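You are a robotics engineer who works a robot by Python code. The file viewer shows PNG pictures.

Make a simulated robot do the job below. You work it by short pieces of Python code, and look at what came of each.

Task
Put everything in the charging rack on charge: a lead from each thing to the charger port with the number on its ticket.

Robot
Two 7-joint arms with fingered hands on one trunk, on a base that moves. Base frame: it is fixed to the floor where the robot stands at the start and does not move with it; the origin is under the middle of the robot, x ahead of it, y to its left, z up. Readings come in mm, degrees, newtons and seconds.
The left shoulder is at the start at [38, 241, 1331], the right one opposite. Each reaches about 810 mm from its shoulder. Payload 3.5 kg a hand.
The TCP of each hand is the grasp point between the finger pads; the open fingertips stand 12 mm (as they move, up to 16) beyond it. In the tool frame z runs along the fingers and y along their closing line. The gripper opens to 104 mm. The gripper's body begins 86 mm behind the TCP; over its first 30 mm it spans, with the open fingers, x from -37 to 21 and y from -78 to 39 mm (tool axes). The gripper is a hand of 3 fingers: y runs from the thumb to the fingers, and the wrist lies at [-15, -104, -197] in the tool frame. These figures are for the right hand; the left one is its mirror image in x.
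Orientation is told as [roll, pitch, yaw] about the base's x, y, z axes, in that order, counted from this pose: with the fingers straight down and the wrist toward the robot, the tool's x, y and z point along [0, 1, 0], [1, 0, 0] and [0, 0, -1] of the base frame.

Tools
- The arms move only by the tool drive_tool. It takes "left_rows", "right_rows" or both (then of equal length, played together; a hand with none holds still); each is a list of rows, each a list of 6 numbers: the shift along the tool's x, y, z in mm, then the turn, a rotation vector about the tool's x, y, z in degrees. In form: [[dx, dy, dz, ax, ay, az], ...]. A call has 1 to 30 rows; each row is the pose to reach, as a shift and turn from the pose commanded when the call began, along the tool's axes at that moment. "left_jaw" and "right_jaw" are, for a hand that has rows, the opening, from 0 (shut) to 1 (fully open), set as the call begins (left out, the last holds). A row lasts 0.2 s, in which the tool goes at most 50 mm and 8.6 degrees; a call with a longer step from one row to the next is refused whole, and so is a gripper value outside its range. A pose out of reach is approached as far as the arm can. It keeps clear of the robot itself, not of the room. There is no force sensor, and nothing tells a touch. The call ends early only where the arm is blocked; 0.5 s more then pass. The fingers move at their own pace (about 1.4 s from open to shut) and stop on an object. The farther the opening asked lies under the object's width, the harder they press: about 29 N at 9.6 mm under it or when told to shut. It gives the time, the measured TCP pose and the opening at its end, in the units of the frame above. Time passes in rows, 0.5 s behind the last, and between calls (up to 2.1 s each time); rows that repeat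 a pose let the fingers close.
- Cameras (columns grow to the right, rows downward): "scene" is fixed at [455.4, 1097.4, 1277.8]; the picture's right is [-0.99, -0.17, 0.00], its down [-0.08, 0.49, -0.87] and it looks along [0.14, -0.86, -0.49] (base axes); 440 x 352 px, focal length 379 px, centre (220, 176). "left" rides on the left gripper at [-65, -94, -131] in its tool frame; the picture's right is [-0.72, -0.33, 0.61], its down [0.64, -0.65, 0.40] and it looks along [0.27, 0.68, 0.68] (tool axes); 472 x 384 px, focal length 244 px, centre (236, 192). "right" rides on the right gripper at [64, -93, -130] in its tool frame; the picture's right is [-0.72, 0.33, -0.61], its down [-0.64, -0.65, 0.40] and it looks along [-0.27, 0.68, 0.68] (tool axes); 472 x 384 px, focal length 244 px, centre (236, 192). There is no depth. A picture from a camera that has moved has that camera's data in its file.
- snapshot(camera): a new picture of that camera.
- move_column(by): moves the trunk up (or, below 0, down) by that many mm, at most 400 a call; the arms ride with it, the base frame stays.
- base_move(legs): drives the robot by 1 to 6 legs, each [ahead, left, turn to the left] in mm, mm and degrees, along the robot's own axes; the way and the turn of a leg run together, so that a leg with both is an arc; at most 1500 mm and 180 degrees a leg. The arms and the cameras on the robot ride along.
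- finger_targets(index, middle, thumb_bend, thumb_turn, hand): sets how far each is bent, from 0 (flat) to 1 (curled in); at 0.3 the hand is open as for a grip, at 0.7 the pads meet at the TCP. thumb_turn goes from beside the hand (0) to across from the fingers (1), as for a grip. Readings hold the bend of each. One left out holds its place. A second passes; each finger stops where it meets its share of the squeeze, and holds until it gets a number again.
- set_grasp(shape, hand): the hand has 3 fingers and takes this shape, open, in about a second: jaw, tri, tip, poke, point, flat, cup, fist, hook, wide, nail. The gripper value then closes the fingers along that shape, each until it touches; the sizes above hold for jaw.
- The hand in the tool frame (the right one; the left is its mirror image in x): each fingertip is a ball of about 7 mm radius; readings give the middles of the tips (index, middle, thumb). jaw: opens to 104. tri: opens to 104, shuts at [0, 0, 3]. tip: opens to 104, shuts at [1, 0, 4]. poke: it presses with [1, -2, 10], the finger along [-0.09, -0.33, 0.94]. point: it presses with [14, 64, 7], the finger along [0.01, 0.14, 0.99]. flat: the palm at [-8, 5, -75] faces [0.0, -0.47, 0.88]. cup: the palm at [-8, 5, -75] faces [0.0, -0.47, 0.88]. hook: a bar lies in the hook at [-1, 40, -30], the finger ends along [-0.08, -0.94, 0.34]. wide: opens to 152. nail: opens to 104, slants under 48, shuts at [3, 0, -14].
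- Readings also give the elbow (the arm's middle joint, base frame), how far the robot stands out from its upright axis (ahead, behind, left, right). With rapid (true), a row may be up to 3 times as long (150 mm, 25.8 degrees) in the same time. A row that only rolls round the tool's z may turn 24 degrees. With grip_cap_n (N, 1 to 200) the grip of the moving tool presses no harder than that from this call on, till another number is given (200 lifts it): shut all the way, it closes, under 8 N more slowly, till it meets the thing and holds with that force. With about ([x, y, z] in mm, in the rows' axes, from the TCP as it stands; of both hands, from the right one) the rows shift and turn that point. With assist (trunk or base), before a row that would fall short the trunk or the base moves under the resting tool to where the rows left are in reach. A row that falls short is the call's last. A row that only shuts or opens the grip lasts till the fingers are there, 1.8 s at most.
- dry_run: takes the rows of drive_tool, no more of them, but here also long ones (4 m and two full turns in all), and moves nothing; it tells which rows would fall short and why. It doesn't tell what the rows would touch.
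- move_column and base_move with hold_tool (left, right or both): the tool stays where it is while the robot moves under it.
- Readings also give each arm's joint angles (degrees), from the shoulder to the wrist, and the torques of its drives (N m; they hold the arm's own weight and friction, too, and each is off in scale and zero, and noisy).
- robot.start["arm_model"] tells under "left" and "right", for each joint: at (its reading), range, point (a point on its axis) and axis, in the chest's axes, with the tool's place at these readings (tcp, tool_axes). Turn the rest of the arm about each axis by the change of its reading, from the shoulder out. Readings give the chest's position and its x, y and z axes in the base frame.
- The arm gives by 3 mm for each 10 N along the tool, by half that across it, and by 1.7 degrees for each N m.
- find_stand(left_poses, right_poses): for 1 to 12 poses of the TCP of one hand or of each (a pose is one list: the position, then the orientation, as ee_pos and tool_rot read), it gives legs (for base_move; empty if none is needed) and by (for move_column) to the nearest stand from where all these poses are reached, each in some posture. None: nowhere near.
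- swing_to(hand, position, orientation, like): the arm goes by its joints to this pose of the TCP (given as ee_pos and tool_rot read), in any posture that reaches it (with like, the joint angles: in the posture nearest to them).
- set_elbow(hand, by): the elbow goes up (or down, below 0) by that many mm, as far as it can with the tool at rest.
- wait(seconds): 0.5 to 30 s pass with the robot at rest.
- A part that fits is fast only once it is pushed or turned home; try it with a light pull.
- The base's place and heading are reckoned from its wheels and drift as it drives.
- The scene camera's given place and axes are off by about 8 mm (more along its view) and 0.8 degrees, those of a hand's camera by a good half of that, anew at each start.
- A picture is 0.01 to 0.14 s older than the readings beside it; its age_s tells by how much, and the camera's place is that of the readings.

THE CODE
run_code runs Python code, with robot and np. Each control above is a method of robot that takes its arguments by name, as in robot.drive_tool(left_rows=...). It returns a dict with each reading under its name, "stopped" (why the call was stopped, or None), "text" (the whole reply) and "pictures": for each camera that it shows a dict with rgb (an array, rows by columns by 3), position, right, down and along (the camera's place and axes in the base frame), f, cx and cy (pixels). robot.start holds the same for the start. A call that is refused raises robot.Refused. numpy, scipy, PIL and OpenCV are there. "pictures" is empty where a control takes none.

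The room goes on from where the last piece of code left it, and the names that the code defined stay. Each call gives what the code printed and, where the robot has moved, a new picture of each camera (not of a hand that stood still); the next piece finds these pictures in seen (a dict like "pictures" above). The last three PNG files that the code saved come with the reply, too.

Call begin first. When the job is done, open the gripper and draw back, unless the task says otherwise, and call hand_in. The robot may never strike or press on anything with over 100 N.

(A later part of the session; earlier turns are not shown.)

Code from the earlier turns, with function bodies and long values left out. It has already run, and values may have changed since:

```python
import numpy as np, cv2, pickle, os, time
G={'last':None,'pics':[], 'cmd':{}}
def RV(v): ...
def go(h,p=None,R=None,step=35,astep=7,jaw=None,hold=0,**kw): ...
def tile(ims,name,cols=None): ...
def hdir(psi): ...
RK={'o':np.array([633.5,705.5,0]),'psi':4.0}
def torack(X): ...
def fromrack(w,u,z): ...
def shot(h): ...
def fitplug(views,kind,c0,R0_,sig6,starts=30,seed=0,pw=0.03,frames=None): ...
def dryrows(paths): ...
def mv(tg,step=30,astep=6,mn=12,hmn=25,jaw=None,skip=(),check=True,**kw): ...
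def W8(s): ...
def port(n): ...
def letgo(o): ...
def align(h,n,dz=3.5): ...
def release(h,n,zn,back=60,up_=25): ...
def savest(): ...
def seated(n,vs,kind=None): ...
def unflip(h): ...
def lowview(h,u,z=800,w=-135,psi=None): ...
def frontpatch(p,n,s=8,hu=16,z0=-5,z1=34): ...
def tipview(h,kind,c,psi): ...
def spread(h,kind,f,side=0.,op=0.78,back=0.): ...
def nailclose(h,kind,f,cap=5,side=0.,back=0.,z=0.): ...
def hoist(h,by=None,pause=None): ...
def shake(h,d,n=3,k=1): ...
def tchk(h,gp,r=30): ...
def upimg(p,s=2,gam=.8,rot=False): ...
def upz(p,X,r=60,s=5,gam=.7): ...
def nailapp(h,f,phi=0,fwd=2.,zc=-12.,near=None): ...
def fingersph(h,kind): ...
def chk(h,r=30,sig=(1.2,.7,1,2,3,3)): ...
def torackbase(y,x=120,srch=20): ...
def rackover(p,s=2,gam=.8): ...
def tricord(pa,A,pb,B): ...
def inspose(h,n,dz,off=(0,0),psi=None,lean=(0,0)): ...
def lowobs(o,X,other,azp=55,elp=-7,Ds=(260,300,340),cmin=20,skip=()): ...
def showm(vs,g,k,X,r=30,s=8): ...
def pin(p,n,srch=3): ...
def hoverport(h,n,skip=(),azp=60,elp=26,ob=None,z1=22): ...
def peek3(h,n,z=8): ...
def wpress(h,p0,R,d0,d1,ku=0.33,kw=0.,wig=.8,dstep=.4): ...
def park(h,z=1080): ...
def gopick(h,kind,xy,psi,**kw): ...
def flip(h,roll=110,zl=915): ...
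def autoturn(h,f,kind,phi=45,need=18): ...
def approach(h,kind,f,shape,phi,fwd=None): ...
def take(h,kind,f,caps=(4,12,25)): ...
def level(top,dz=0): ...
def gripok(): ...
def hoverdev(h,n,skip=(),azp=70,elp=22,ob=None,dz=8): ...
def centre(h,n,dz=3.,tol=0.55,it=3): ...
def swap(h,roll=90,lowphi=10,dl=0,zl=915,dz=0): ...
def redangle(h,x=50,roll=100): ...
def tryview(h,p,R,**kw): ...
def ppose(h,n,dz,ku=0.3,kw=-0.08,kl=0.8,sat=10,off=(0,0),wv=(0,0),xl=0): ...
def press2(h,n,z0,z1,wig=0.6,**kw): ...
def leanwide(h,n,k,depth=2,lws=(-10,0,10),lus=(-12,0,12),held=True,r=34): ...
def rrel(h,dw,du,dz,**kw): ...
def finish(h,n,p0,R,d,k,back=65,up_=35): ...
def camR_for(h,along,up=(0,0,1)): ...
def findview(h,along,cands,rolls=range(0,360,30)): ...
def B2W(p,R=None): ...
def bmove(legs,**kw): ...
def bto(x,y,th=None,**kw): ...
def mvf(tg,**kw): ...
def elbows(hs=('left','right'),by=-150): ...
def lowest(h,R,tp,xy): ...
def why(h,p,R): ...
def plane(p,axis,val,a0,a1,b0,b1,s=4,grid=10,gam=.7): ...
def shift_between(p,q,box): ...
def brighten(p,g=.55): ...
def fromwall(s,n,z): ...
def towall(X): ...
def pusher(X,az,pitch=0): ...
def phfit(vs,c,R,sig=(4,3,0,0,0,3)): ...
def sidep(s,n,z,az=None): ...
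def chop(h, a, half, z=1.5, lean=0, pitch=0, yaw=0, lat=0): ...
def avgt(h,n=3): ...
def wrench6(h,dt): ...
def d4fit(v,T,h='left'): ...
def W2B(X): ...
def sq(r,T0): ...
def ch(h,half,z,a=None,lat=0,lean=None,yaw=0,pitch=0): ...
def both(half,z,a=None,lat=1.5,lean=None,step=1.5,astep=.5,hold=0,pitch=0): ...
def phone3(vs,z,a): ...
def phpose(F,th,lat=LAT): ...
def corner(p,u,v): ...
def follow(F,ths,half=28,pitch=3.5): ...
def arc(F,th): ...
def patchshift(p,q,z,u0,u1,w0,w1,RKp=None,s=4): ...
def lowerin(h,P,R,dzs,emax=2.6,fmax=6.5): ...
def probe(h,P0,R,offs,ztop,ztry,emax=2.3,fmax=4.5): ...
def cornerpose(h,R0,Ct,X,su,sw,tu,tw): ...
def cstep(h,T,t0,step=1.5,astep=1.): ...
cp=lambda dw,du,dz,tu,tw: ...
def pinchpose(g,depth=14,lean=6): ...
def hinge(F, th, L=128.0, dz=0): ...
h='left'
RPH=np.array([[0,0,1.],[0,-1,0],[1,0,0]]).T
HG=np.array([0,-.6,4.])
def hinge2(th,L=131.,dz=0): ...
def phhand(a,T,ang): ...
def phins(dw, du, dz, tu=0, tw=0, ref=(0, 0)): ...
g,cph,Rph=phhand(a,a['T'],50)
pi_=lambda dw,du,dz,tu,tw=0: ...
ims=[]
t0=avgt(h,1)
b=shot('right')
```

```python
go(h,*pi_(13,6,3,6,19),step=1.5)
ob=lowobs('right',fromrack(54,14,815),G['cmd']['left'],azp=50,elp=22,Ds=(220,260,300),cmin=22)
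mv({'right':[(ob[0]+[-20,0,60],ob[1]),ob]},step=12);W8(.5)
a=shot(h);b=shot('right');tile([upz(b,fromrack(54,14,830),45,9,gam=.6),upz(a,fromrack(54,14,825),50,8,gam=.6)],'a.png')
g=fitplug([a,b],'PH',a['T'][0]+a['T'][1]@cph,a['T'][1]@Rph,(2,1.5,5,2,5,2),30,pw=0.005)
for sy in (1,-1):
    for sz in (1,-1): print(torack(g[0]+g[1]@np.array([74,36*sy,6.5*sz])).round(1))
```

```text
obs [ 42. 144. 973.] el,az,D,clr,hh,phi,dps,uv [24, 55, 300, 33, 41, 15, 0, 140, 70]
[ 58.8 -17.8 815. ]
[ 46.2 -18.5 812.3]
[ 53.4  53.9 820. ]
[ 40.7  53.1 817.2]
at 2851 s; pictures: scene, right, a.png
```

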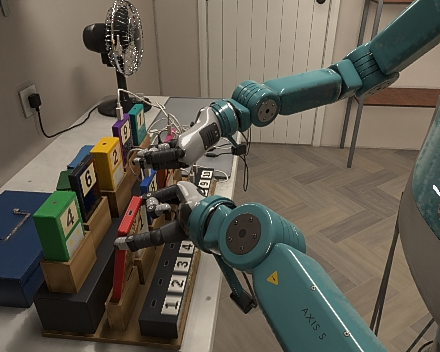

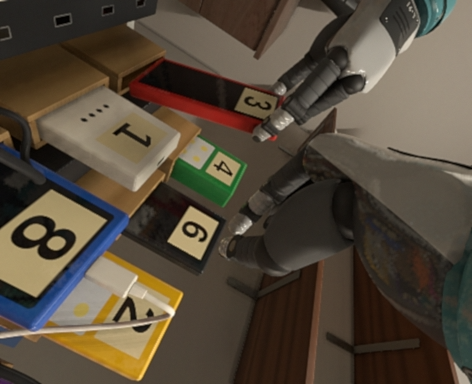

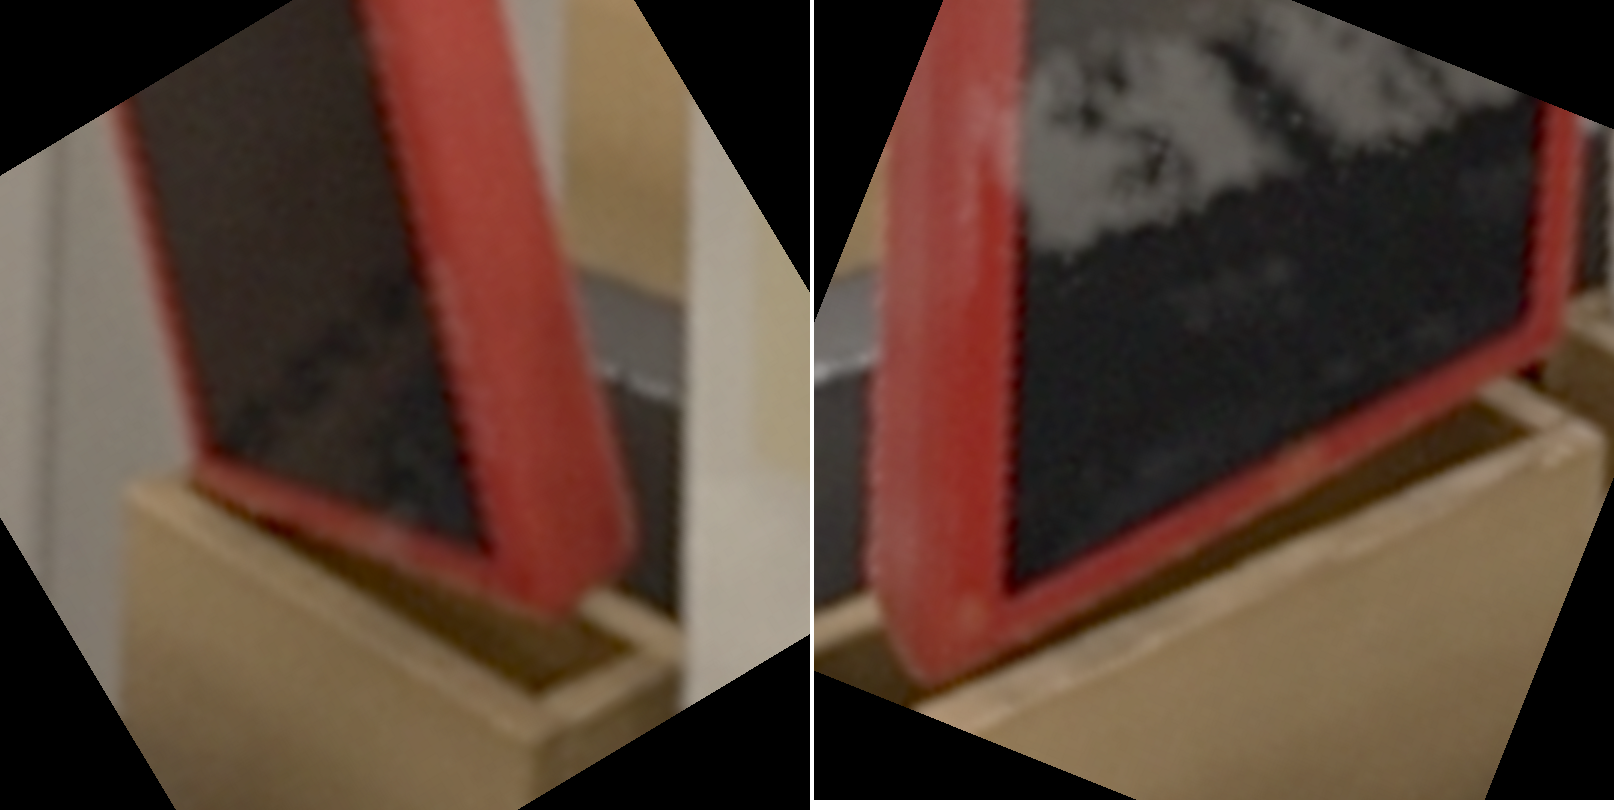

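```python
import inspect
import os,subprocess
print(os.listdir('/workdir'))
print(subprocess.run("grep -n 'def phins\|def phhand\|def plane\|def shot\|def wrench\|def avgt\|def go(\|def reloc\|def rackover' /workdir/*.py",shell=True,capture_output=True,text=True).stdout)
print(open('/workdir/notes.txt').read()[-3000:])
```

```text
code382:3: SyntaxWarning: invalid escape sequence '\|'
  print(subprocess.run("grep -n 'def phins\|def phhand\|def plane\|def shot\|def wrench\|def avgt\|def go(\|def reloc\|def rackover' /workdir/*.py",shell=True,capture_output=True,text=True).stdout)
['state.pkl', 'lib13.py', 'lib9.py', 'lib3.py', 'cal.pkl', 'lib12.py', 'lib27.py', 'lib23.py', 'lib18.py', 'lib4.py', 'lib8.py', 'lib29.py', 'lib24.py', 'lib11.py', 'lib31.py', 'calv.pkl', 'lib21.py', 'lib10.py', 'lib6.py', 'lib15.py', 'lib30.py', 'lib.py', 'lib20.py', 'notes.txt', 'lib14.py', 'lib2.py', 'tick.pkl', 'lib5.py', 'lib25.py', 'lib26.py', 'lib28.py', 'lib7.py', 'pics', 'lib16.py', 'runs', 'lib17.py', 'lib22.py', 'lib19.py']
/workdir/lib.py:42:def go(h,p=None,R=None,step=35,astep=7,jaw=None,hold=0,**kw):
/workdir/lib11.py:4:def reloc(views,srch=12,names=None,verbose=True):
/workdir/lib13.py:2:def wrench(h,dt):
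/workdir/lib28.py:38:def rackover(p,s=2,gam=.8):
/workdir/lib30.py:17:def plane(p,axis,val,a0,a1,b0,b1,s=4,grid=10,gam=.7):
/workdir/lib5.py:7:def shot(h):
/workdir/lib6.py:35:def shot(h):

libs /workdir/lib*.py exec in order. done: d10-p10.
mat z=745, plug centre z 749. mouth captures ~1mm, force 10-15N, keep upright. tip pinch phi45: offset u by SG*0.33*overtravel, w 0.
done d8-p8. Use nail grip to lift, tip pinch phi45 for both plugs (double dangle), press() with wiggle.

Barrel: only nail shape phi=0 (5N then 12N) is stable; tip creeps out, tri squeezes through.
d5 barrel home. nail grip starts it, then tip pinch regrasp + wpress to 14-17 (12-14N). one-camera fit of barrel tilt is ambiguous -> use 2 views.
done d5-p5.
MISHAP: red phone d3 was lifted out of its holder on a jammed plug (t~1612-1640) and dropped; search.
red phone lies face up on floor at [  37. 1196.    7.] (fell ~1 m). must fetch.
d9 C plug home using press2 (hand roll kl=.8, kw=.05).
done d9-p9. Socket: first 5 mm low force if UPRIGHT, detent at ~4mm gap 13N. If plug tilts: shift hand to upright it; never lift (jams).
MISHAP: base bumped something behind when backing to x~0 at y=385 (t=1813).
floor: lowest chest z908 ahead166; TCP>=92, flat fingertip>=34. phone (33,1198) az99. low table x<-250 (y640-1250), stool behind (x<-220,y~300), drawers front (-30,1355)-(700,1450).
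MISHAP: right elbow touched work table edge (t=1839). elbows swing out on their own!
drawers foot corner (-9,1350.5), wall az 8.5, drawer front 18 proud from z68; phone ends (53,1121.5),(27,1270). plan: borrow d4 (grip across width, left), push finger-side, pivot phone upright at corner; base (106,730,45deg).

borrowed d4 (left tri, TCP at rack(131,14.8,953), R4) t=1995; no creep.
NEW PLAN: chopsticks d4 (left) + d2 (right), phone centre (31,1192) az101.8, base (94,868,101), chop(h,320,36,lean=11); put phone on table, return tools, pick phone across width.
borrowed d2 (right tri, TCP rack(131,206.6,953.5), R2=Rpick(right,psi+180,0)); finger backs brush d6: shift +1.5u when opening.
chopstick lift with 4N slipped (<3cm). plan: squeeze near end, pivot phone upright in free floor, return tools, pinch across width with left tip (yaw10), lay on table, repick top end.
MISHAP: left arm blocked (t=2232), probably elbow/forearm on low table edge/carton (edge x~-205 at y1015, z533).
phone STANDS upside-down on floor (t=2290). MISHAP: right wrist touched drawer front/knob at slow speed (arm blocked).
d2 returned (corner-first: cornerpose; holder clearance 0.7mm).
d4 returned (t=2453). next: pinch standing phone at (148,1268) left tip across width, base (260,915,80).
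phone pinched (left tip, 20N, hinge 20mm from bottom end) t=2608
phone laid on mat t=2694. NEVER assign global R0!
at 2851 s; pictures: none, as the robot has not moved
```

```python
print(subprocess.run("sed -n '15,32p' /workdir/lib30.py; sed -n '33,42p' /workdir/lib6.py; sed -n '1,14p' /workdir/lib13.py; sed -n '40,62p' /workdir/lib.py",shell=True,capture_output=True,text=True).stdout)
a=shot('left');b=shot('right')
from PIL import Image
Image.fromarray(a['rgb']).resize((944,768),Image.LANCZOS).save('a.png');Image.fromarray(b['rgb']).resize((944,768),Image.LANCZOS).save('b.png')
print(a.keys(),torack(a['position']),torack(b['position']))
```

```text
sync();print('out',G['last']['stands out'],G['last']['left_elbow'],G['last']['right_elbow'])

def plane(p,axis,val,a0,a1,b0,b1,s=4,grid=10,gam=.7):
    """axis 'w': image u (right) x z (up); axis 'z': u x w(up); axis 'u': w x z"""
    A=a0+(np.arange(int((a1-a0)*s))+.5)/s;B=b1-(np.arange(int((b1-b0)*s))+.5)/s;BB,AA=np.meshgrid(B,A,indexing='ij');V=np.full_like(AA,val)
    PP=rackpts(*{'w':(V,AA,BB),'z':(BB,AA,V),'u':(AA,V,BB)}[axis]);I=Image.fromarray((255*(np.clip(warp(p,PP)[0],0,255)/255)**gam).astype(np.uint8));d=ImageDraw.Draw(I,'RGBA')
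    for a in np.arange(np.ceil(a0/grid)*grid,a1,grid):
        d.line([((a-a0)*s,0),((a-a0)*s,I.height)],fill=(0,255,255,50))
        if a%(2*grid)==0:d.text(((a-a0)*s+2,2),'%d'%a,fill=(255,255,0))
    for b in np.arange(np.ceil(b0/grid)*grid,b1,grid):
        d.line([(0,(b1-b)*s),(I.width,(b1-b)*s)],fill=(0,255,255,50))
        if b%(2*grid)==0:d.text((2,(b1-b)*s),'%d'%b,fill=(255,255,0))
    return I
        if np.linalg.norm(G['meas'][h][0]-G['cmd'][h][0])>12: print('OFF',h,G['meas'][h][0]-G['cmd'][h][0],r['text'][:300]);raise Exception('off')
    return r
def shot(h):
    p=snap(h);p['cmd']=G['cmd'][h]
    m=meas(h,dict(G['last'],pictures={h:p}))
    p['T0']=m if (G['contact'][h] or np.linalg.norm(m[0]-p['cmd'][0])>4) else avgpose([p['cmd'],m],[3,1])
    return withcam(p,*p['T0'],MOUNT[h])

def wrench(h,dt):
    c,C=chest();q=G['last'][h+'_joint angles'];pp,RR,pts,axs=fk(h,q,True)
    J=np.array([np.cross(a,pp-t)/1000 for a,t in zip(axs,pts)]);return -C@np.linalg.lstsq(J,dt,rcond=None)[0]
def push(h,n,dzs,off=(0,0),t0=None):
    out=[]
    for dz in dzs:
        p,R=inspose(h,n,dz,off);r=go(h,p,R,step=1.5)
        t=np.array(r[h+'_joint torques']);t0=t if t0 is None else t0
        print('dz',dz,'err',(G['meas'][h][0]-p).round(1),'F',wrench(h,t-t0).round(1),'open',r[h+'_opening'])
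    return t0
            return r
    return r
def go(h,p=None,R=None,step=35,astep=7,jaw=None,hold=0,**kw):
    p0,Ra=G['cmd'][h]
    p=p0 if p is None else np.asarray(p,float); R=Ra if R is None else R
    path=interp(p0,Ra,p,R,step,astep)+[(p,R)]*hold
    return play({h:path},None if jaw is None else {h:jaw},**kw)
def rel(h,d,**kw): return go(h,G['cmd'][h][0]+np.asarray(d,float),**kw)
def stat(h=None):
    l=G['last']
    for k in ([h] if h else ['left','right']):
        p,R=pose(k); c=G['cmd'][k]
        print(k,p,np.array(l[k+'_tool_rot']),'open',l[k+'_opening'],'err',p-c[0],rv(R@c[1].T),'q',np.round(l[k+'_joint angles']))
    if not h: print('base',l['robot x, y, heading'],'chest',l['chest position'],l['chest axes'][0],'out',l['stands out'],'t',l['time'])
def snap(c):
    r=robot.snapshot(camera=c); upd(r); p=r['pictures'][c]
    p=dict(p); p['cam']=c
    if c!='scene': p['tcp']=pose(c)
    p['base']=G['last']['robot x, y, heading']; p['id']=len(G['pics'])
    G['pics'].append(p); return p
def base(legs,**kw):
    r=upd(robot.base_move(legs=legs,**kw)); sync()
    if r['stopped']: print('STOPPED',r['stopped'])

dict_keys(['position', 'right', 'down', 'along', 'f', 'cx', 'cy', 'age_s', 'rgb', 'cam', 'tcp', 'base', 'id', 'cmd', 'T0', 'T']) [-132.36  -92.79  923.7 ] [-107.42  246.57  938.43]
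at 2851 s; pictures: a.png, b.png
```

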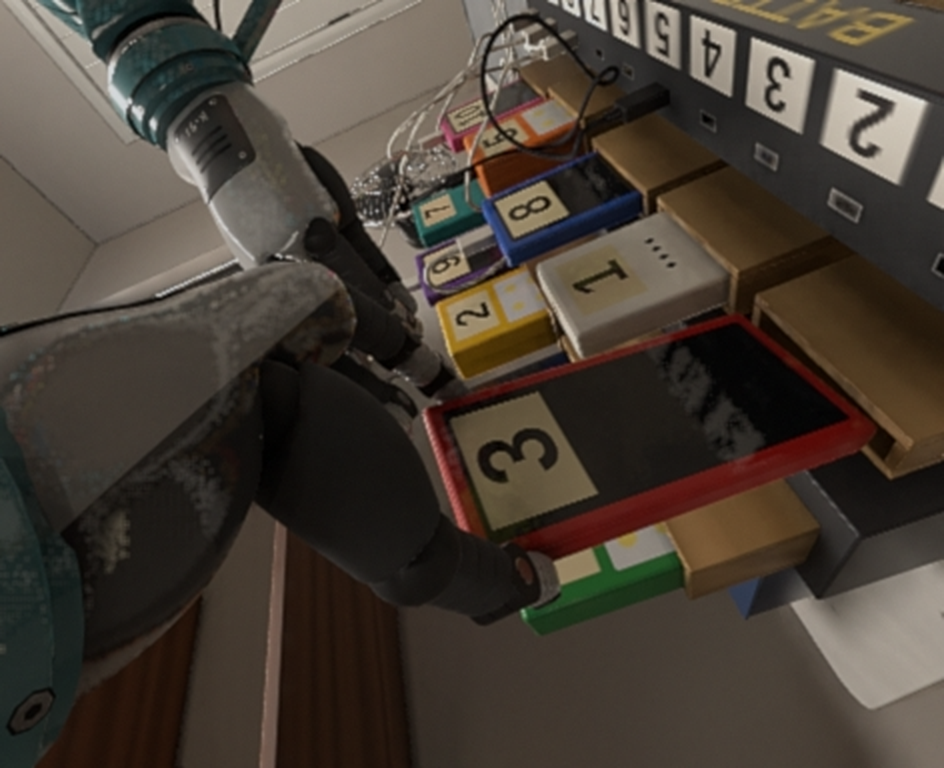

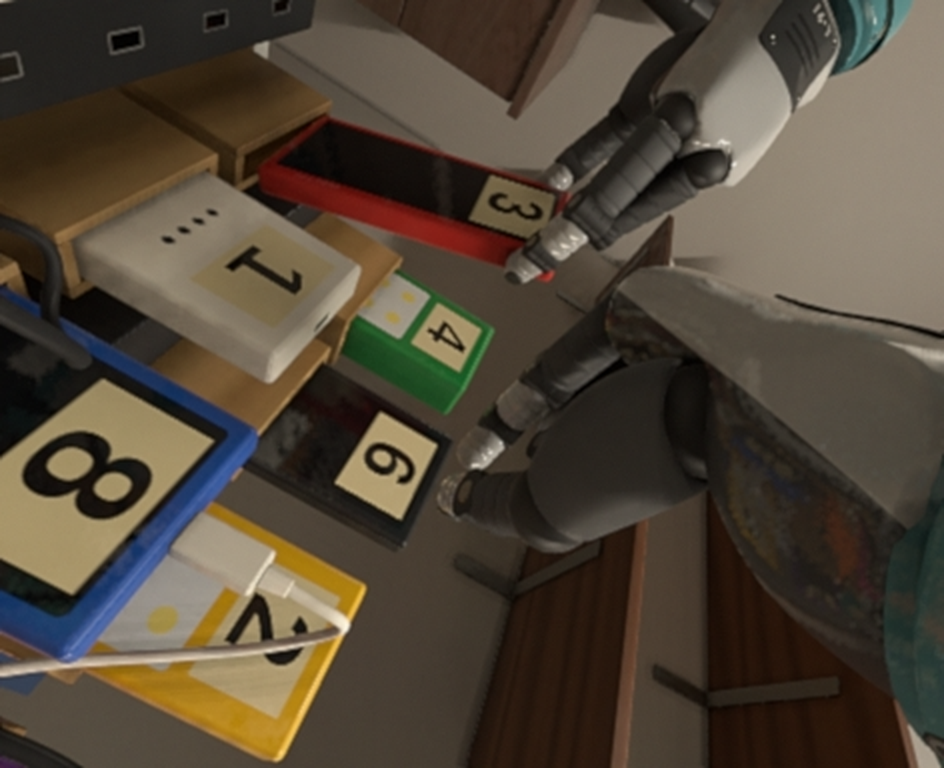

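```python
h='left'
print(subprocess.run("grep -n -A14 'def shift_between' /workdir/*.py | cut -c1-260",shell=True,capture_output=True,text=True).stdout)
go(h,*pi_(13,8,8,6,19),step=3,astep=2)
go(h,*pi_(1,10,8,12,0),step=3,astep=2)
W8(1)
a=shot(h);g,c_,R_=phhand(a,a['T'],50)
def corners(g):
    c,R=g[0],g[1]
    return {n:torack(c+R@np.array([74,sy*36,sz*6.5])).round(1) for n,sy,sz in (('LF',1,-1),('LB',1,1),('RF',-1,-1),('RB',-1,1))}
print(corners(g))
b=shot('right')
tile([plane(a,'z',812,-35,60,35,80,8,5,.6),plane(b,'z',812,-35,60,35,80,8,5,.6)],1).save('a.png')
```

```text
foot in tool [-103.2   -2.    85.7] axis [-0.79 -0.02  0.61] ang 52.2 wide [-0.   -1.   -0.04] pinch in phone [-57.6   1.7  -1.3] 2.62 [[-0.9, 42.0, 3.7], [8.9, -3.8, -58.1], [-1.0, -42.1, 2.2]]
{'LF': array([ 42.1, -13.2, 823.8]), 'LB': array([ 55.1, -13.6, 823.3]), 'RF': array([ 44.8,  57.2, 838.3]), 'RB': array([ 57.8,  56.9, 837.8])}
Traceback (most recent call last):
  File "code384", line 12, in <module>
    tile([plane(a,'z',812,-35,60,35,80,8,5,.6),plane(b,'z',812,-35,60,35,80,8,5,.6)],1).save('a.png')
    ~~~~^^^^^^^^^^^^^^^^^^^^^^^^^^^^^^^^^^^^^^^^^^^^^^^^^^^^^^^^^^^^^^^^^^^^^^^^^^^^^^^
ValueError: unknown file extension:
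at 2856 s; pictures: scene, left
```

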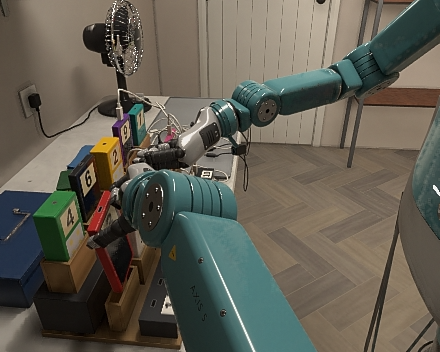

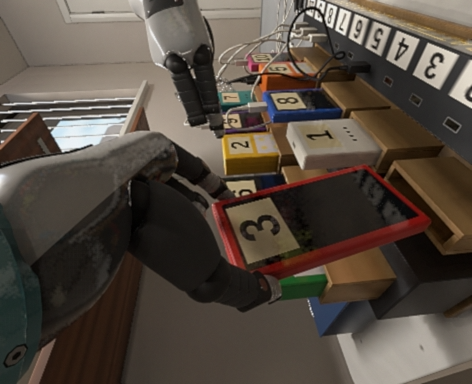

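```python
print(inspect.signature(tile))
print(subprocess.run("grep -h -A14 'def shift_between' /workdir/*.py | cut -c1-260",shell=True,capture_output=True,text=True).stdout)
cph,Rph=c_,R_
print(dryrows(h,[pi_(0.5,12,8,20,0)]) if 0 else '')
go(h,*pi_(0.5,12,8,20,0),step=3,astep=2)
W8(1)
a=shot(h);g,c_,R_=phhand(a,a['T'],52);print(corners(g))
b=shot('right')
def vst(ims,name):
    W=max(i.width for i in ims);I=Image.new('RGB',(W,sum(i.height for i in ims)));y=0
    for i in ims:I.paste(i,(0,y));y+=i.height
    I.save(name)
vst([plane(a,'z',812,-35,60,35,80,8,5,.6),plane(b,'z',812,-35,60,35,80,8,5,.6)],'a.png')
```

```text
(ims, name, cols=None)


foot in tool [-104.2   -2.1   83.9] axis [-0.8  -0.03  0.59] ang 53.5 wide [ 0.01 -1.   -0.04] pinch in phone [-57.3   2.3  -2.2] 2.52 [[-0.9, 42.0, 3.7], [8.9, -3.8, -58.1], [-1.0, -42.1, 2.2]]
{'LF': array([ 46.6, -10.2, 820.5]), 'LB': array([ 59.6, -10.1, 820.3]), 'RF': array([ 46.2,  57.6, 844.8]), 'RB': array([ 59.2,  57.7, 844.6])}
at 2859 s; pictures: scene, left, a.png
```

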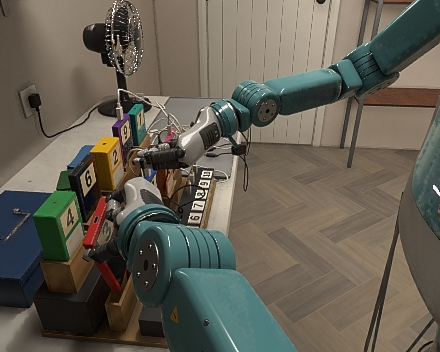

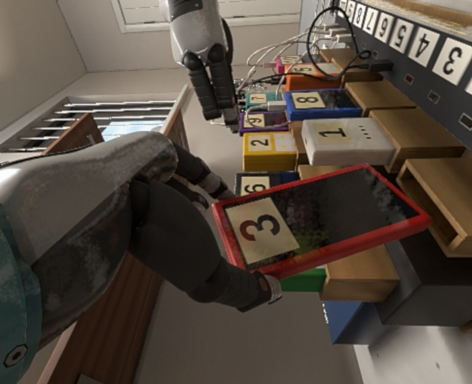

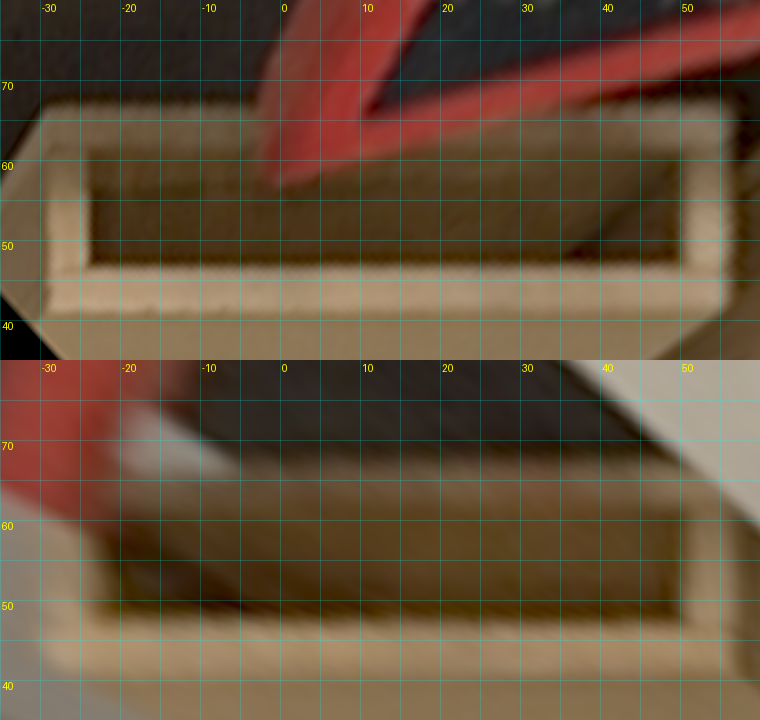

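```python
import cv2
def redm(p):
    I=p['rgb'].astype(np.float32);return cv2.GaussianBlur(np.clip((I[...,0]-1.6*I[...,1])/(I.sum(2)+30)*4,0,1),(0,0),1.0)
def footshift(p0,p1,box=(385,180,450,250)):
    x0,y0,x1,y1=box;A=redm(p0)[y0:y1,x0:x1];B=redm(p1)[y0:y1,x0:x1];Wm=np.eye(2,3,dtype=np.float32)
    try: cc,Wm=cv2.findTransformECC(A,B,Wm,cv2.MOTION_TRANSLATION,(3,60,1e-5),None,3)
    except Exception as e: return np.array([9,9.])
    return Wm[:,2].round(2)
def probe(dw,du,dzs,tu,tw=0,lim=1.0):
    go(h,*pi_(dw,du,dzs[0],tu,tw),step=3,astep=2);t0=avgt(h,2);p0=shot(h);ims=[]
    for dz in dzs[1:]:
        print(dz,end=' ');e,F=cstep(h,pi_(dw,du,dz,tu,tw),t0);p=shot(h);s=footshift(p0,p);print('   shift',s)
        ims.append(plane(p,'z',812,-28,12,38,72,7,5,.6))
        if np.linalg.norm(s)>lim or abs(F)>8:break
    tile(ims,'a.png',3);return t0,p0
t0,p0=probe(1.6,12,[5,2,0,-2,-4,-6,-8,-10],20)
```

```text
2 e [-0.3 -0.3  0.7] F [-0.7 -1.4  0.8] [[-0.9, 42.0, 3.7], [8.9, -3.8, -58.1], [0.5, -41.8, 3.0]]
   shift [-0.17  1.28]
at 2861 s; pictures: scene, left, a.png
```

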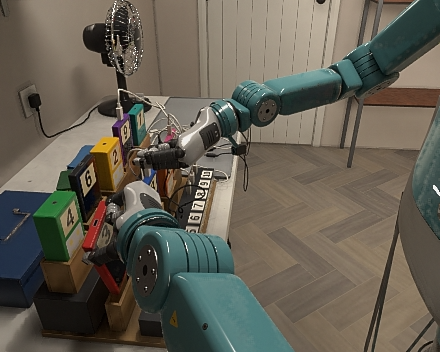

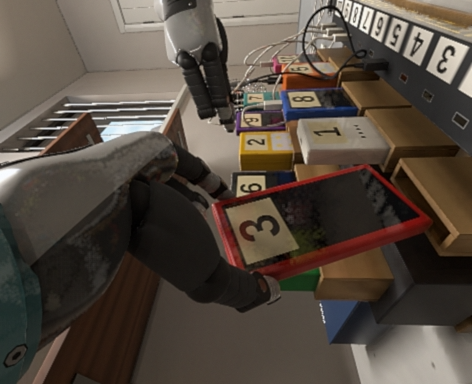

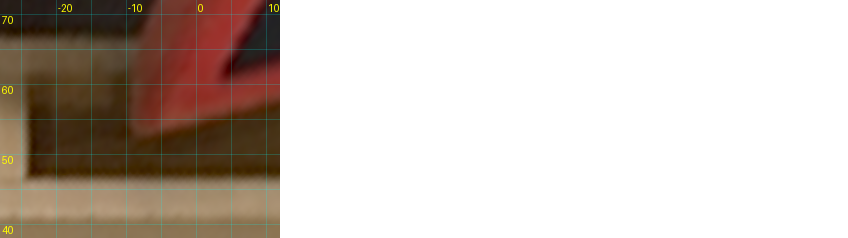

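```python
def down(dw,du,dzs,tu,tw=0,lim=2.5,fl=6):
    ims=[]
    for dz in dzs:
        print(dz,end=' ');e,F=cstep(h,pi_(dw,du,dz,tu,tw),t0);p=shot(h);s=footshift(p0,p);print('   shift',s)
        ims.append(plane(p,'z',812,-28,12,38,72,7,5,.6))
        if np.linalg.norm(s)>lim or abs(F)>fl:break
    tile(ims,'a.png',3)
down(1.6,12,[0.5,-1,-2.5,-4,-5.5,-7],20)
```

```text
0.5 e [0.1 0.5 1.3] F [-1.5 -1.3  4.9] [[0.3, 40.4, 4.7], [8.9, -3.8, -58.1], [0.8, -42.1, 2.7]]
   shift [-1.31  1.13]
-1 e [-0.   0.7  2.5] F [-1.2 -1.1  6.4] [[0.3, 40.4, 4.7], [8.9, -3.8, -58.1], [0.8, -42.1, 2.7]]
   shift [-1.49  1.51]
at 2863 s; pictures: scene, a.png
```

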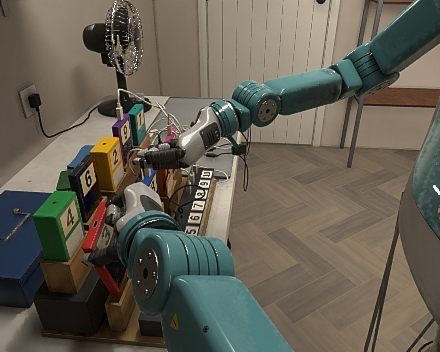

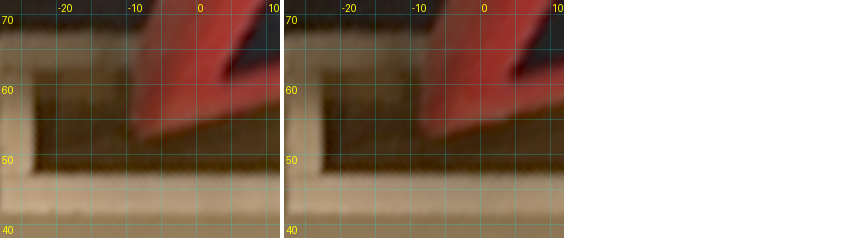

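```python
go(h,*pi_(1.6,12,5,20),step=2);go(h,*pi_(-2.7,12,5,20),step=1.5)
t0=avgt(h,2);p0=shot(h)
down(-2.7,12,[3.5,2,0.5,-1,-2.5,-4],20,fl=4.5)
```

```text
3.5 e [ 0.3 -0.4  1.9] F [-1.4 -1.8  0.8] [[0.3, 40.4, 4.7], [8.9, -3.8, -58.1], [-0.4, -41.3, 3.4]]
   shift [-0.12 -0.03]
2 e [0.5 0.8 2.5] F [ 0.3 -0.4  0.4] [[0.3, 40.4, 4.7], [8.9, -3.8, -58.1], [-0.4, -41.3, 3.4]]
   shift [-0.52  0.2 ]
0.5 e [-1.2  0.4  3.1] F [0.6 0.  1.3] [[0.3, 40.4, 4.7], [8.9, -3.8, -58.1], [-0.4, -41.3, 3.4]]
   shift [-1.09  0.49]
-1 e [-0.5  1.2  3. ] F [0.4 0.2 4.3] [[0.3, 40.4, 4.7], [8.9, -3.8, -58.1], [0.4, -42.0, 3.6]]
   shift [-1.57  1.22]
-2.5 e [-0.7  1.4  4.1] F [ 0.1 -0.1  6. ] [[0.3, 40.4, 4.7], [8.9, -3.8, -58.1], [0.4, -42.0, 3.6]]
   shift [-2.18  1.17]
at 2868 s; pictures: scene, left, a.png
```

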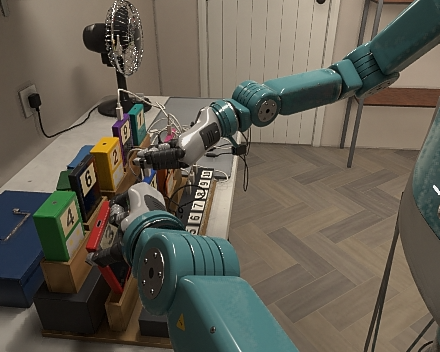

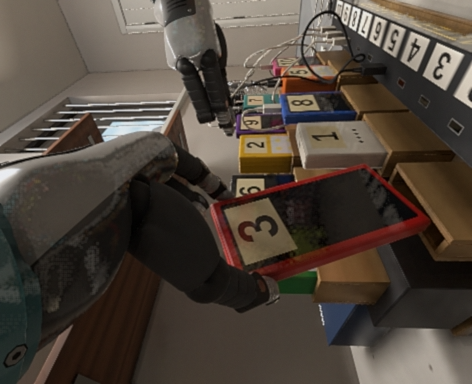

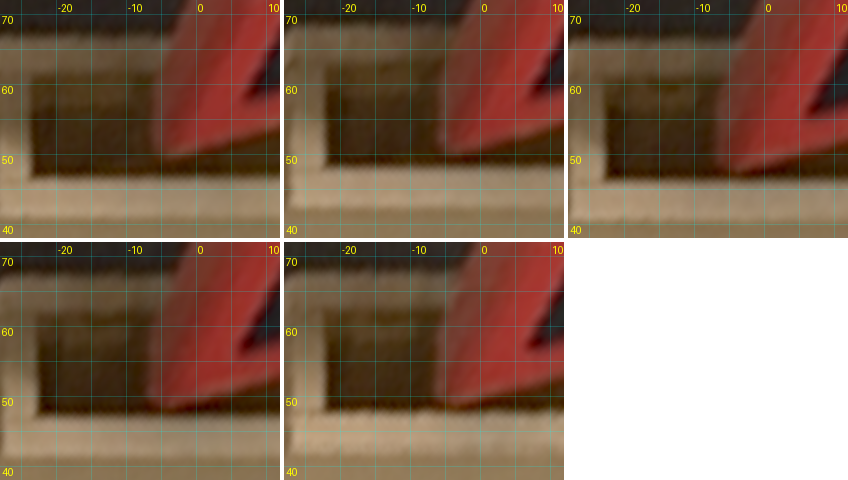

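```python
go(h,*pi_(-2.7,12,6,20),step=2);go(h,*pi_(-0.9,12,6,20),step=1.5)
t0=avgt(h,2);p0=shot(h)
down(-0.9,12,[3,1,-0.5,-2,-3.5,-5],20,fl=4.5)
```

```text
3 e [-1.1  0.3  2. ] F [ 0.2 -0.1  0.1] [[-1.4, 40.5, 3.4], [8.9, -3.8, -58.1], [0.5, -42.0, 3.0]]
   shift [-0.05 -0.22]
1 e [-0.7 -0.3  0.1] F [ 0.3 -0.1  3. ] [[0.1, 40.3, 4.4], [8.9, -3.8, -58.1], [0.5, -42.0, 3.0]]
   shift [-0.26 -0.27]
-0.5 e [-0.4  0.5  2.3] F [-0.2 -0.4  5.4] [[0.1, 40.3, 4.4], [8.9, -3.8, -58.1], [1.7, -41.2, 4.0]]
   shift [-0.51  0.01]
at 2873 s; pictures: scene, a.png
```

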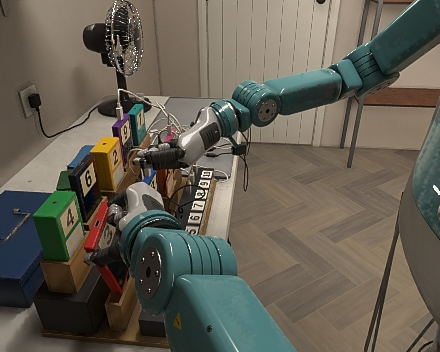

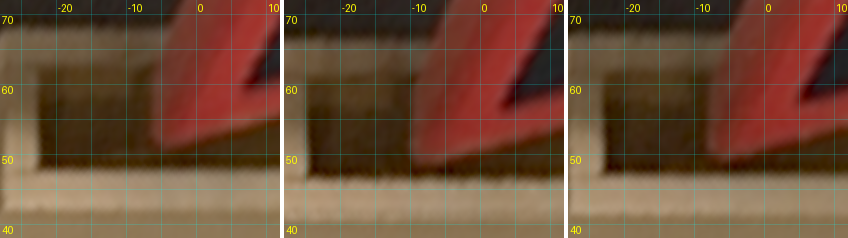

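```python
a=shot(h);g,c_,R_=phhand(a,a['T'],53);print('contact',corners(g))
go(h,*pi_(-0.9,12,8,20),step=2)
a=shot(h);g,c_,R_=phhand(a,a['T'],53);print('free',corners(g))
go(h,*pi_(14,12,11,20,24),step=3,astep=2);W8(1.5)
for i in range(2):
    a=shot(h);g,c_,R_=phhand(a,a['T'],60);print('lean',corners(g));W8(.5)
ax=g[1][:,0];print('tw',np.degrees(np.arctan2(ax@hdir(RK['psi']),-ax[2])))
plane(a,'z',812,-35,60,35,80,8,5,.6).save('a.png')
```

```text
foot in tool [-104.7   -1.2   88.1] axis [-0.79 -0.02  0.61] ang 52.6 wide [ 0.01 -1.   -0.02] pinch in phone [-60.2   2.6  -3.2] 2.58 [[0.1, 40.3, 4.4], [8.9, -3.8, -58.1], [1.7, -41.2, 4.0]]
contact {'LF': array([ 49. ,  -7. , 811.3]), 'LB': array([ 62. ,  -6.7, 811.3]), 'RF': array([ 47.5,  60.6, 835.9]), 'RB': array([ 60.5,  60.9, 836. ])}
foot in tool [-105.3   -1.    87.7] axis [-0.79 -0.02  0.61] ang 52.2 wide [-0.   -1.   -0.03] pinch in phone [-60.5   1.9  -1.5] 2.53 [[0.1, 40.3, 4.4], [8.9, -3.8, -58.1], [-1.3, -42.0, 2.6]]
free {'LF': array([ 46.4,  -7.9, 817.4]), 'LB': array([ 59.4,  -7.8, 817.5]), 'RF': array([ 45.9,  59.6, 842.3]), 'RB': array([ 58.9,  59.7, 842.4])}
foot in tool [-112.1   -1.6   73. ] axis [-0.85 -0.01  0.52] ang 58.4 wide [-0.01 -1.   -0.05] pinch in phone [-57.7   0.9  -0. ] 3.22 [[-1.1, 41.5, 4.3], [8.9, -3.8, -58.1], [-1.3, -42.0, 2.6]]
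lean {'LF': array([ 46.2,  -8.6, 817.5]), 'LB': array([ 58.6, -10.2, 821.2]), 'RF': array([ 47. ,  58.9, 842.5]), 'RB': array([ 59.4,  57.4, 846.2])}
foot in tool [-112.1   -1.5   73.1] axis [-0.85 -0.01  0.52] ang 58.4 wide [-0.01 -1.   -0.05] pinch in phone [-57.7   0.9  -0.1] 3.2 [[-1.1, 41.5, 4.3], [8.9, -3.8, -58.1], [-1.3, -42.0, 2.6]]
lean {'LF': array([ 46.4,  -8.6, 817.6]), 'LB': array([ 58.8, -10.1, 821.2]), 'RF': array([ 47.1,  58.9, 842.5]), 'RB': array([ 59.4,  57.4, 846.2])}
tw 18.798896576303076
at 2881 s; pictures: scene, left, a.png
```

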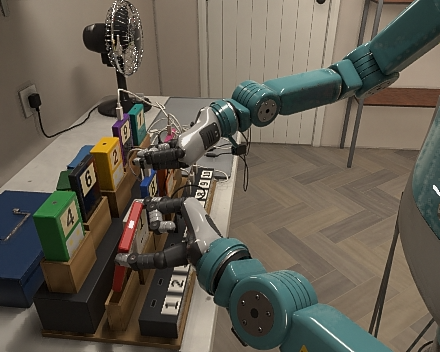

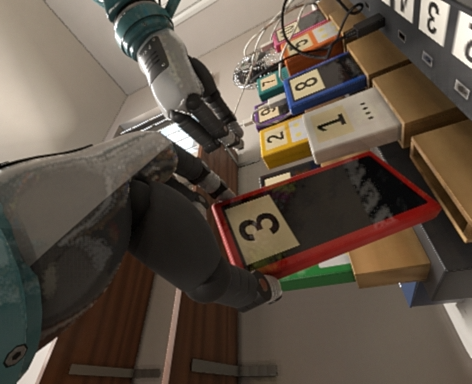

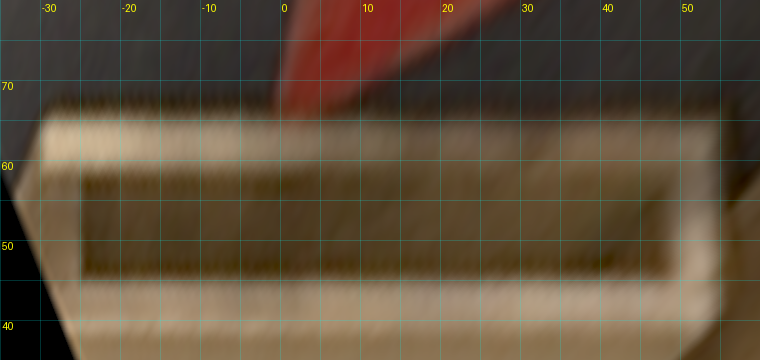

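```python
def phhand(a,T,ang):
    Rt=RV([0,-ang,0])@RPH;c=HG+60*Rt[:,0]
    g=fitplug([a],'PH',T[0]+T[1]@c,T[1]@Rt,(1,1,2,1.5,5,1),24,pw=0.01);Rt=T[1].T@g[1];c=T[1].T@(g[0]-T[0]);ax=g[1][:,0]
    print('ang %.1f'%np.degrees(np.arctan2(-Rt[0,0],Rt[2,0])),'tw %.1f'%np.degrees(np.arctan2(ax@hdir(RK['psi']),-ax[2])),'pinch',(Rt.T@(HG-c)).round(1),g[2],{k:v.tolist() for k,v in corners(g).items()});return g,c,Rt
a=shot(h);g,c_,R_=phhand(a,a['T'],58)
go(h,*pi_(18,12,11,20,24),step=1.5)
t0=avgt(h,2);p0=shot(h);ims=[]
for dz in (8,6,4.5,3,1.5,0):
    print(dz,end=' ');e,F=cstep(h,pi_(18,12,dz,20,24),t0);a=shot(h);g,c_,R_=phhand(a,a['T'],58)
    ims.append(plane(a,'w',47.3,-28,12,800,834,7,5,.6))
    if F>3 or corners(g)['LF'][2]<808.5:break
tile(ims,'a.png',3)
```

```text
ang 57.7 tw 19.5 pinch [-60.5   1.5  -1.1] 3.2 {'LF': [50.2, -6.7, 816.1], 'LB': [62.5, -8.1, 820.0], 'RF': [49.7, 60.8, 841.1], 'RB': [62.1, 59.4, 845.0]}
8 e [-1.1  0.9  1.2] F [-2.  -1.7  1. ] [[-1.1, 41.5, 4.3], [8.9, -3.8, -58.1], [-1.3, -42.0, 2.6]]
ang 57.8 tw 19.5 pinch [-60.5   1.6  -1.2] 3.19 {'LF': [53.8, -5.2, 814.4], 'LB': [66.1, -6.6, 818.3], 'RF': [53.3, 62.3, 839.5], 'RB': [65.6, 60.9, 843.4]}
6 e [-0.4 -0.   2.8] F [-0.1 -0.4  0.5] [[-1.1, 41.5, 4.3], [8.9, -3.8, -58.1], [-1.3, -42.0, 2.6]]
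ang 57.9 tw 19.5 pinch [-60.5   1.6  -1.2] 3.18 {'LF': [55.0, -6.3, 813.7], 'LB': [67.4, -7.6, 817.6], 'RF': [54.5, 61.2, 838.7], 'RB': [66.8, 59.9, 842.5]}
4.5 e [-0.6  0.6  2.2] F [ 0.2 -0.1  0.1] [[-1.1, 41.5, 4.3], [8.9, -3.8, -58.1], [-1.3, -42.0, 2.6]]
ang 57.9 tw 19.4 pinch [-60.5   1.6  -1.3] 3.14 {'LF': [54.4, -5.7, 811.8], 'LB': [66.7, -7.0, 815.7], 'RF': [53.6, 61.9, 836.7], 'RB': [66.0, 60.6, 840.5]}
3 e [-1.1 -0.3  1.4] F [-1.1 -1.1  0.6] [[-1.1, 41.5, 4.3], [8.9, -3.8, -58.1], [-1.3, -42.0, 2.6]]
ang 58.6 tw 18.7 pinch [-60.5   1.9  -1.8] 3.13 {'LF': [52.5, -6.4, 809.5], 'LB': [64.9, -7.6, 813.3], 'RF': [51.6, 61.3, 834.2], 'RB': [64.0, 60.1, 837.9]}
1.5 e [-1.1 -0.1  2.4] F [-0.2  0.   1.9] [[-1.1, 41.5, 4.3], [8.9, -3.8, -58.1], [0.1, -41.8, 2.9]]
ang 58.6 tw 18.7 pinch [-60.2   2.1  -2.1] 3.13 {'LF': [53.0, -6.3, 809.4], 'LB': [65.4, -7.5, 813.2], 'RF': [52.0, 61.4, 833.8], 'RB': [64.4, 60.2, 837.6]}
0 e [0.3 1.6 3.2] F [-1.7 -0.3  4.8] [[0.7, 40.3, 3.4], [8.9, -3.8, -58.1], [0.8, -41.3, 2.9]]
ang 58.7 tw 18.7 pinch [-59.3   2.1  -2.1] 3.16 {'LF': [53.3, -6.0, 809.9], 'LB': [65.7, -7.1, 813.7], 'RF': [52.1, 61.8, 834.3], 'RB': [64.5, 60.6, 838.1]}
at 2886 s; pictures: scene, left, a.png
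```

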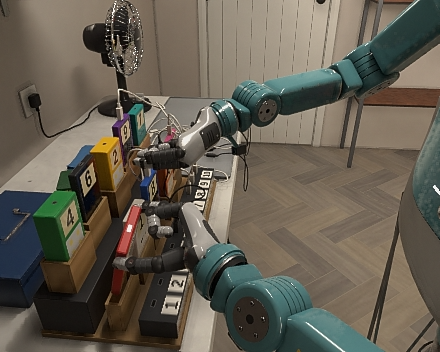

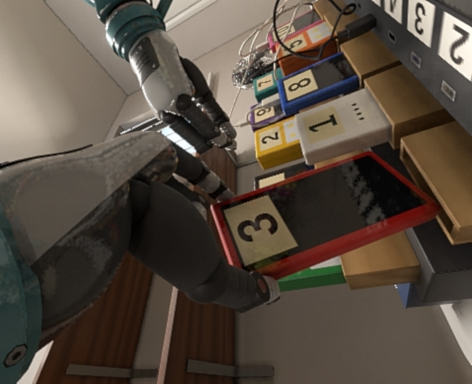

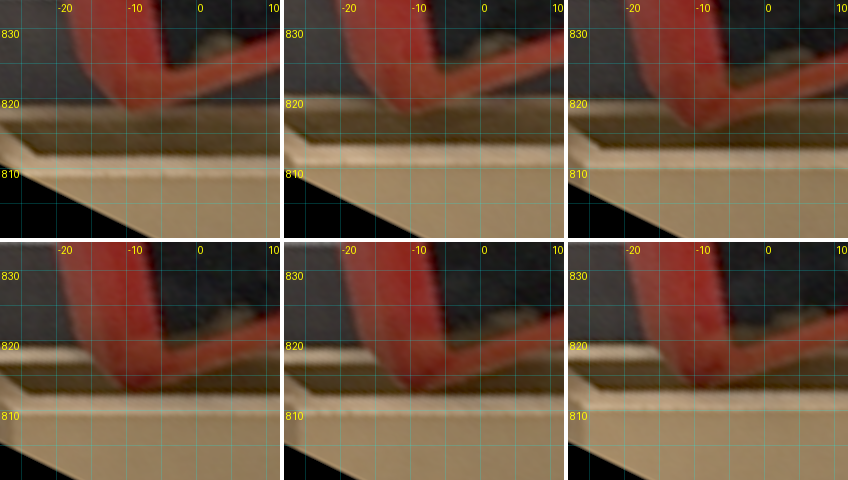

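```python
def seq(L,fl=4.5,ang=58):
    ims=[]
    for P in L:
        print(P,end=' ');e,F=cstep(h,pi_(*P),t0);a=shot(h);g,c_,R_=phhand(a,a['T'],ang)
        ims.append(plane(a,'w',47.3,-32,28,796,834,5,5,.6))
        if F>fl:break
    tile(ims,'a.png',3)
seq([(17.5,12,3,20,24),(15,12,2.5,20,24),(13,12,2,20,24),(11,12,1,20,24),(10.5,12,-1,20,24),(10.5,12,-3,20,24)])
```

```text
(17.5, 12, 3, 20, 24) e [-1.4  2.  -0.5] F [0.9 1.2 0.7] [[0.7, 40.3, 3.4], [8.9, -3.8, -58.1], [-0.7, -41.8, 2.5]]
ang 58.0 tw 19.2 pinch [-59.8   2.   -1.9] 3.14 {'LF': [53.0, -5.2, 808.8], 'LB': [65.3, -6.4, 812.7], 'RF': [52.1, 62.6, 833.3], 'RB': [64.5, 61.3, 837.1]}
(15, 12, 2.5, 20, 24) e [-0.8  1.5  1.1] F [ 0.9 -0.1 -0.3] [[-0.3, 40.8, 3.5], [8.9, -3.8, -58.1], [-0.7, -41.8, 2.5]]
ang 58.0 tw 19.2 pinch [-60.    2.2  -2.4] 3.13 {'LF': [51.6, -6.8, 809.9], 'LB': [63.9, -8.0, 813.8], 'RF': [50.7, 61.1, 833.8], 'RB': [63.0, 59.9, 837.7]}
(13, 12, 2, 20, 24) e [-0.1 -0.2  2.3] F [ 3.   1.7 -0.4] [[-0.3, 40.8, 3.5], [8.9, -3.8, -58.1], [-0.7, -41.8, 2.5]]
ang 58.3 tw 18.9 pinch [-60.1   2.2  -2.5] 3.16 {'LF': [49.4, -7.9, 810.0], 'LB': [61.8, -9.0, 813.8], 'RF': [48.3, 60.0, 833.8], 'RB': [60.6, 58.9, 837.7]}
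(11, 12, 1, 20, 24) e [-1.2  0.6 -0.3] F [ 0.5 -0.5  0.6] [[-0.3, 40.8, 3.5], [8.9, -3.8, -58.1], [-0.7, -41.8, 2.5]]
ang 57.1 tw 20.2 pinch [-60.2   1.9  -1.9] 3.08 {'LF': [49.5, -7.9, 807.1], 'LB': [61.8, -9.2, 811.2], 'RF': [48.7, 60.0, 831.2], 'RB': [60.9, 58.7, 835.3]}
(10.5, 12, -1, 20, 24) e [-0.7  1.   1.8] F [1.2 0.1 1.5] [[-0.3, 40.8, 3.5], [8.9, -3.8, -58.1], [-1.3, -42.1, 3.0]]
ang 56.5 tw 21.0 pinch [-60.3   1.6  -1.2] 3.09 {'LF': [49.6, -6.2, 807.0], 'LB': [61.9, -7.7, 811.2], 'RF': [49.4, 61.4, 831.8], 'RB': [61.6, 59.9, 836.0]}
(10.5, 12, -3, 20, 24) e [-0.6  1.9  1.9] F [-0.2 -0.1  5.1] [[-0.7, 41.2, 4.1], [8.9, -3.8, -58.1], [0.0, -41.8, 2.3]]
ang 56.2 tw 21.4 pinch [-59.5   1.7  -1.5] 3.07 {'LF': [50.3, -6.1, 806.1], 'LB': [62.5, -7.5, 810.3], 'RF': [49.9, 61.5, 830.8], 'RB': [62.1, 60.1, 835.1]}
at 2891 s; pictures: scene, left, a.png
```

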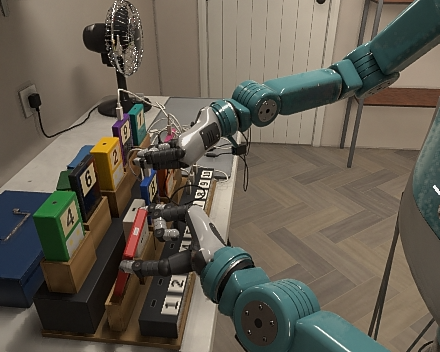

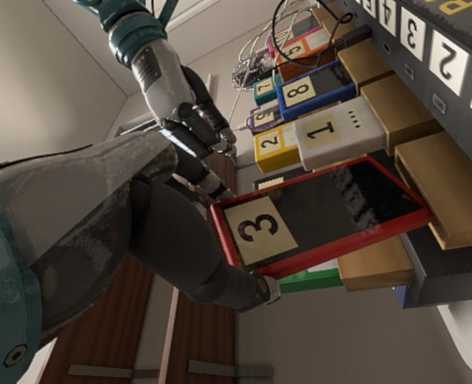

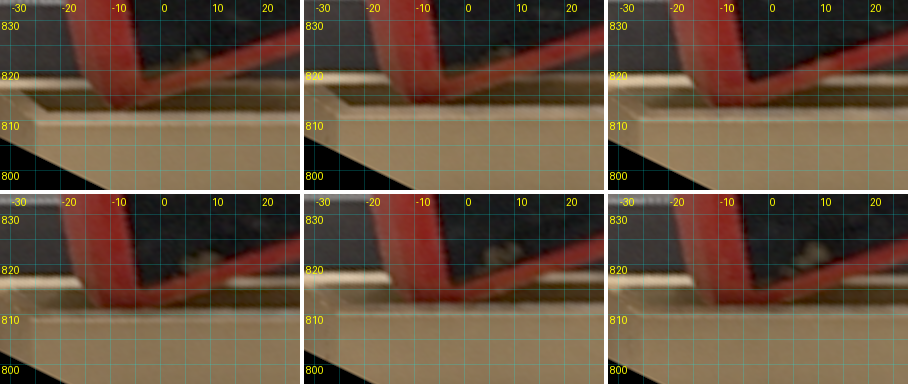

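```python
seq([(10,12,-2.5,20,21),(8.2,12,-3.2,20,18),(6.6,12,-4.2,20,15),(5,12,-5.3,20,12),(3.3,12,-6.7,20,9),(1.7,12,-8,20,6)],fl=8,ang=56)
```

```text
(10, 12, -2.5, 20, 21) e [-0.7  0.8  2.1] F [-1.6  0.4  2.6] [[-0.7, 41.2, 4.1], [8.9, -3.8, -58.1], [0.0, -41.8, 2.3]]
ang 56.3 tw 18.2 pinch [-60.    2.3  -2.5] 3.06 {'LF': [51.0, -6.2, 806.7], 'LB': [63.4, -7.3, 810.4], 'RF': [49.7, 61.4, 831.3], 'RB': [62.1, 60.3, 835.0]}
(8.2, 12, -3.2, 20, 18) e [-0.5  0.7  1.2] F [1.1 3.3 1. ] [[-0.7, 41.2, 4.1], [8.9, -3.8, -58.1], [-1.2, -41.7, 2.8]]
ang 56.0 tw 15.4 pinch [-60.6   2.4  -2.7] 2.9 {'LF': [50.4, -6.0, 805.6], 'LB': [63.0, -7.0, 808.7], 'RF': [49.5, 61.6, 830.3], 'RB': [62.1, 60.6, 833.4]}
(6.6, 12, -4.2, 20, 15) e [-2.8 -0.5  1.4] F [-2.8  1.5  1.9] [[-0.7, 41.2, 4.1], [8.9, -3.8, -58.1], [-1.2, -41.7, 2.8]]
ang 54.6 tw 13.9 pinch [-61.    2.1  -2. ] 2.82 {'LF': [49.7, -6.8, 805.1], 'LB': [62.4, -7.7, 807.9], 'RF': [49.0, 60.7, 830.2], 'RB': [61.7, 59.8, 833.0]}
(5, 12, -5.3, 20, 12) e [-1.1 -0.   0.9] F [-1.8  2.8  0. ] [[-0.7, 41.2, 4.1], [8.9, -3.8, -58.1], [-1.2, -41.7, 2.8]]
ang 49.8 tw 15.8 pinch [-58.7  -0.2   4.4] 2.62 {'LF': [53.2, -5.4, 806.1], 'LB': [65.8, -6.4, 809.3], 'RF': [51.4, 61.3, 833.1], 'RB': [64.0, 60.4, 836.3]}
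(3.3, 12, -6.7, 20, 9) e [-0.1  0.3  1. ] F [-3.5  3.6 -1.4] [[-0.7, 41.2, 4.1], [8.9, -3.8, -58.1], [0.3, -41.7, 2.0]]
ang 53.1 tw 8.6 pinch [-61.    2.   -1.9] 2.53 {'LF': [49.9, -7.5, 803.1], 'LB': [62.8, -8.0, 804.8], 'RF': [49.4, 60.1, 827.9], 'RB': [62.3, 59.6, 829.6]}
(1.7, 12, -8, 20, 6) e [-1.1  1.3  1.6] F [-4.4  4.4 -1.7] [[-1.0, 40.5, 3.8], [8.9, -3.8, -58.1], [0.3, -41.7, 2.0]]
ang 46.5 tw 12.7 pinch [-60.9  -1.2   6.6] 2.46 {'LF': [54.8, -4.8, 801.7], 'LB': [67.6, -5.6, 804.2], 'RF': [53.7, 61.9, 828.9], 'RB': [66.4, 61.0, 831.4]}
at 2898 s; pictures: scene, left, a.png
```

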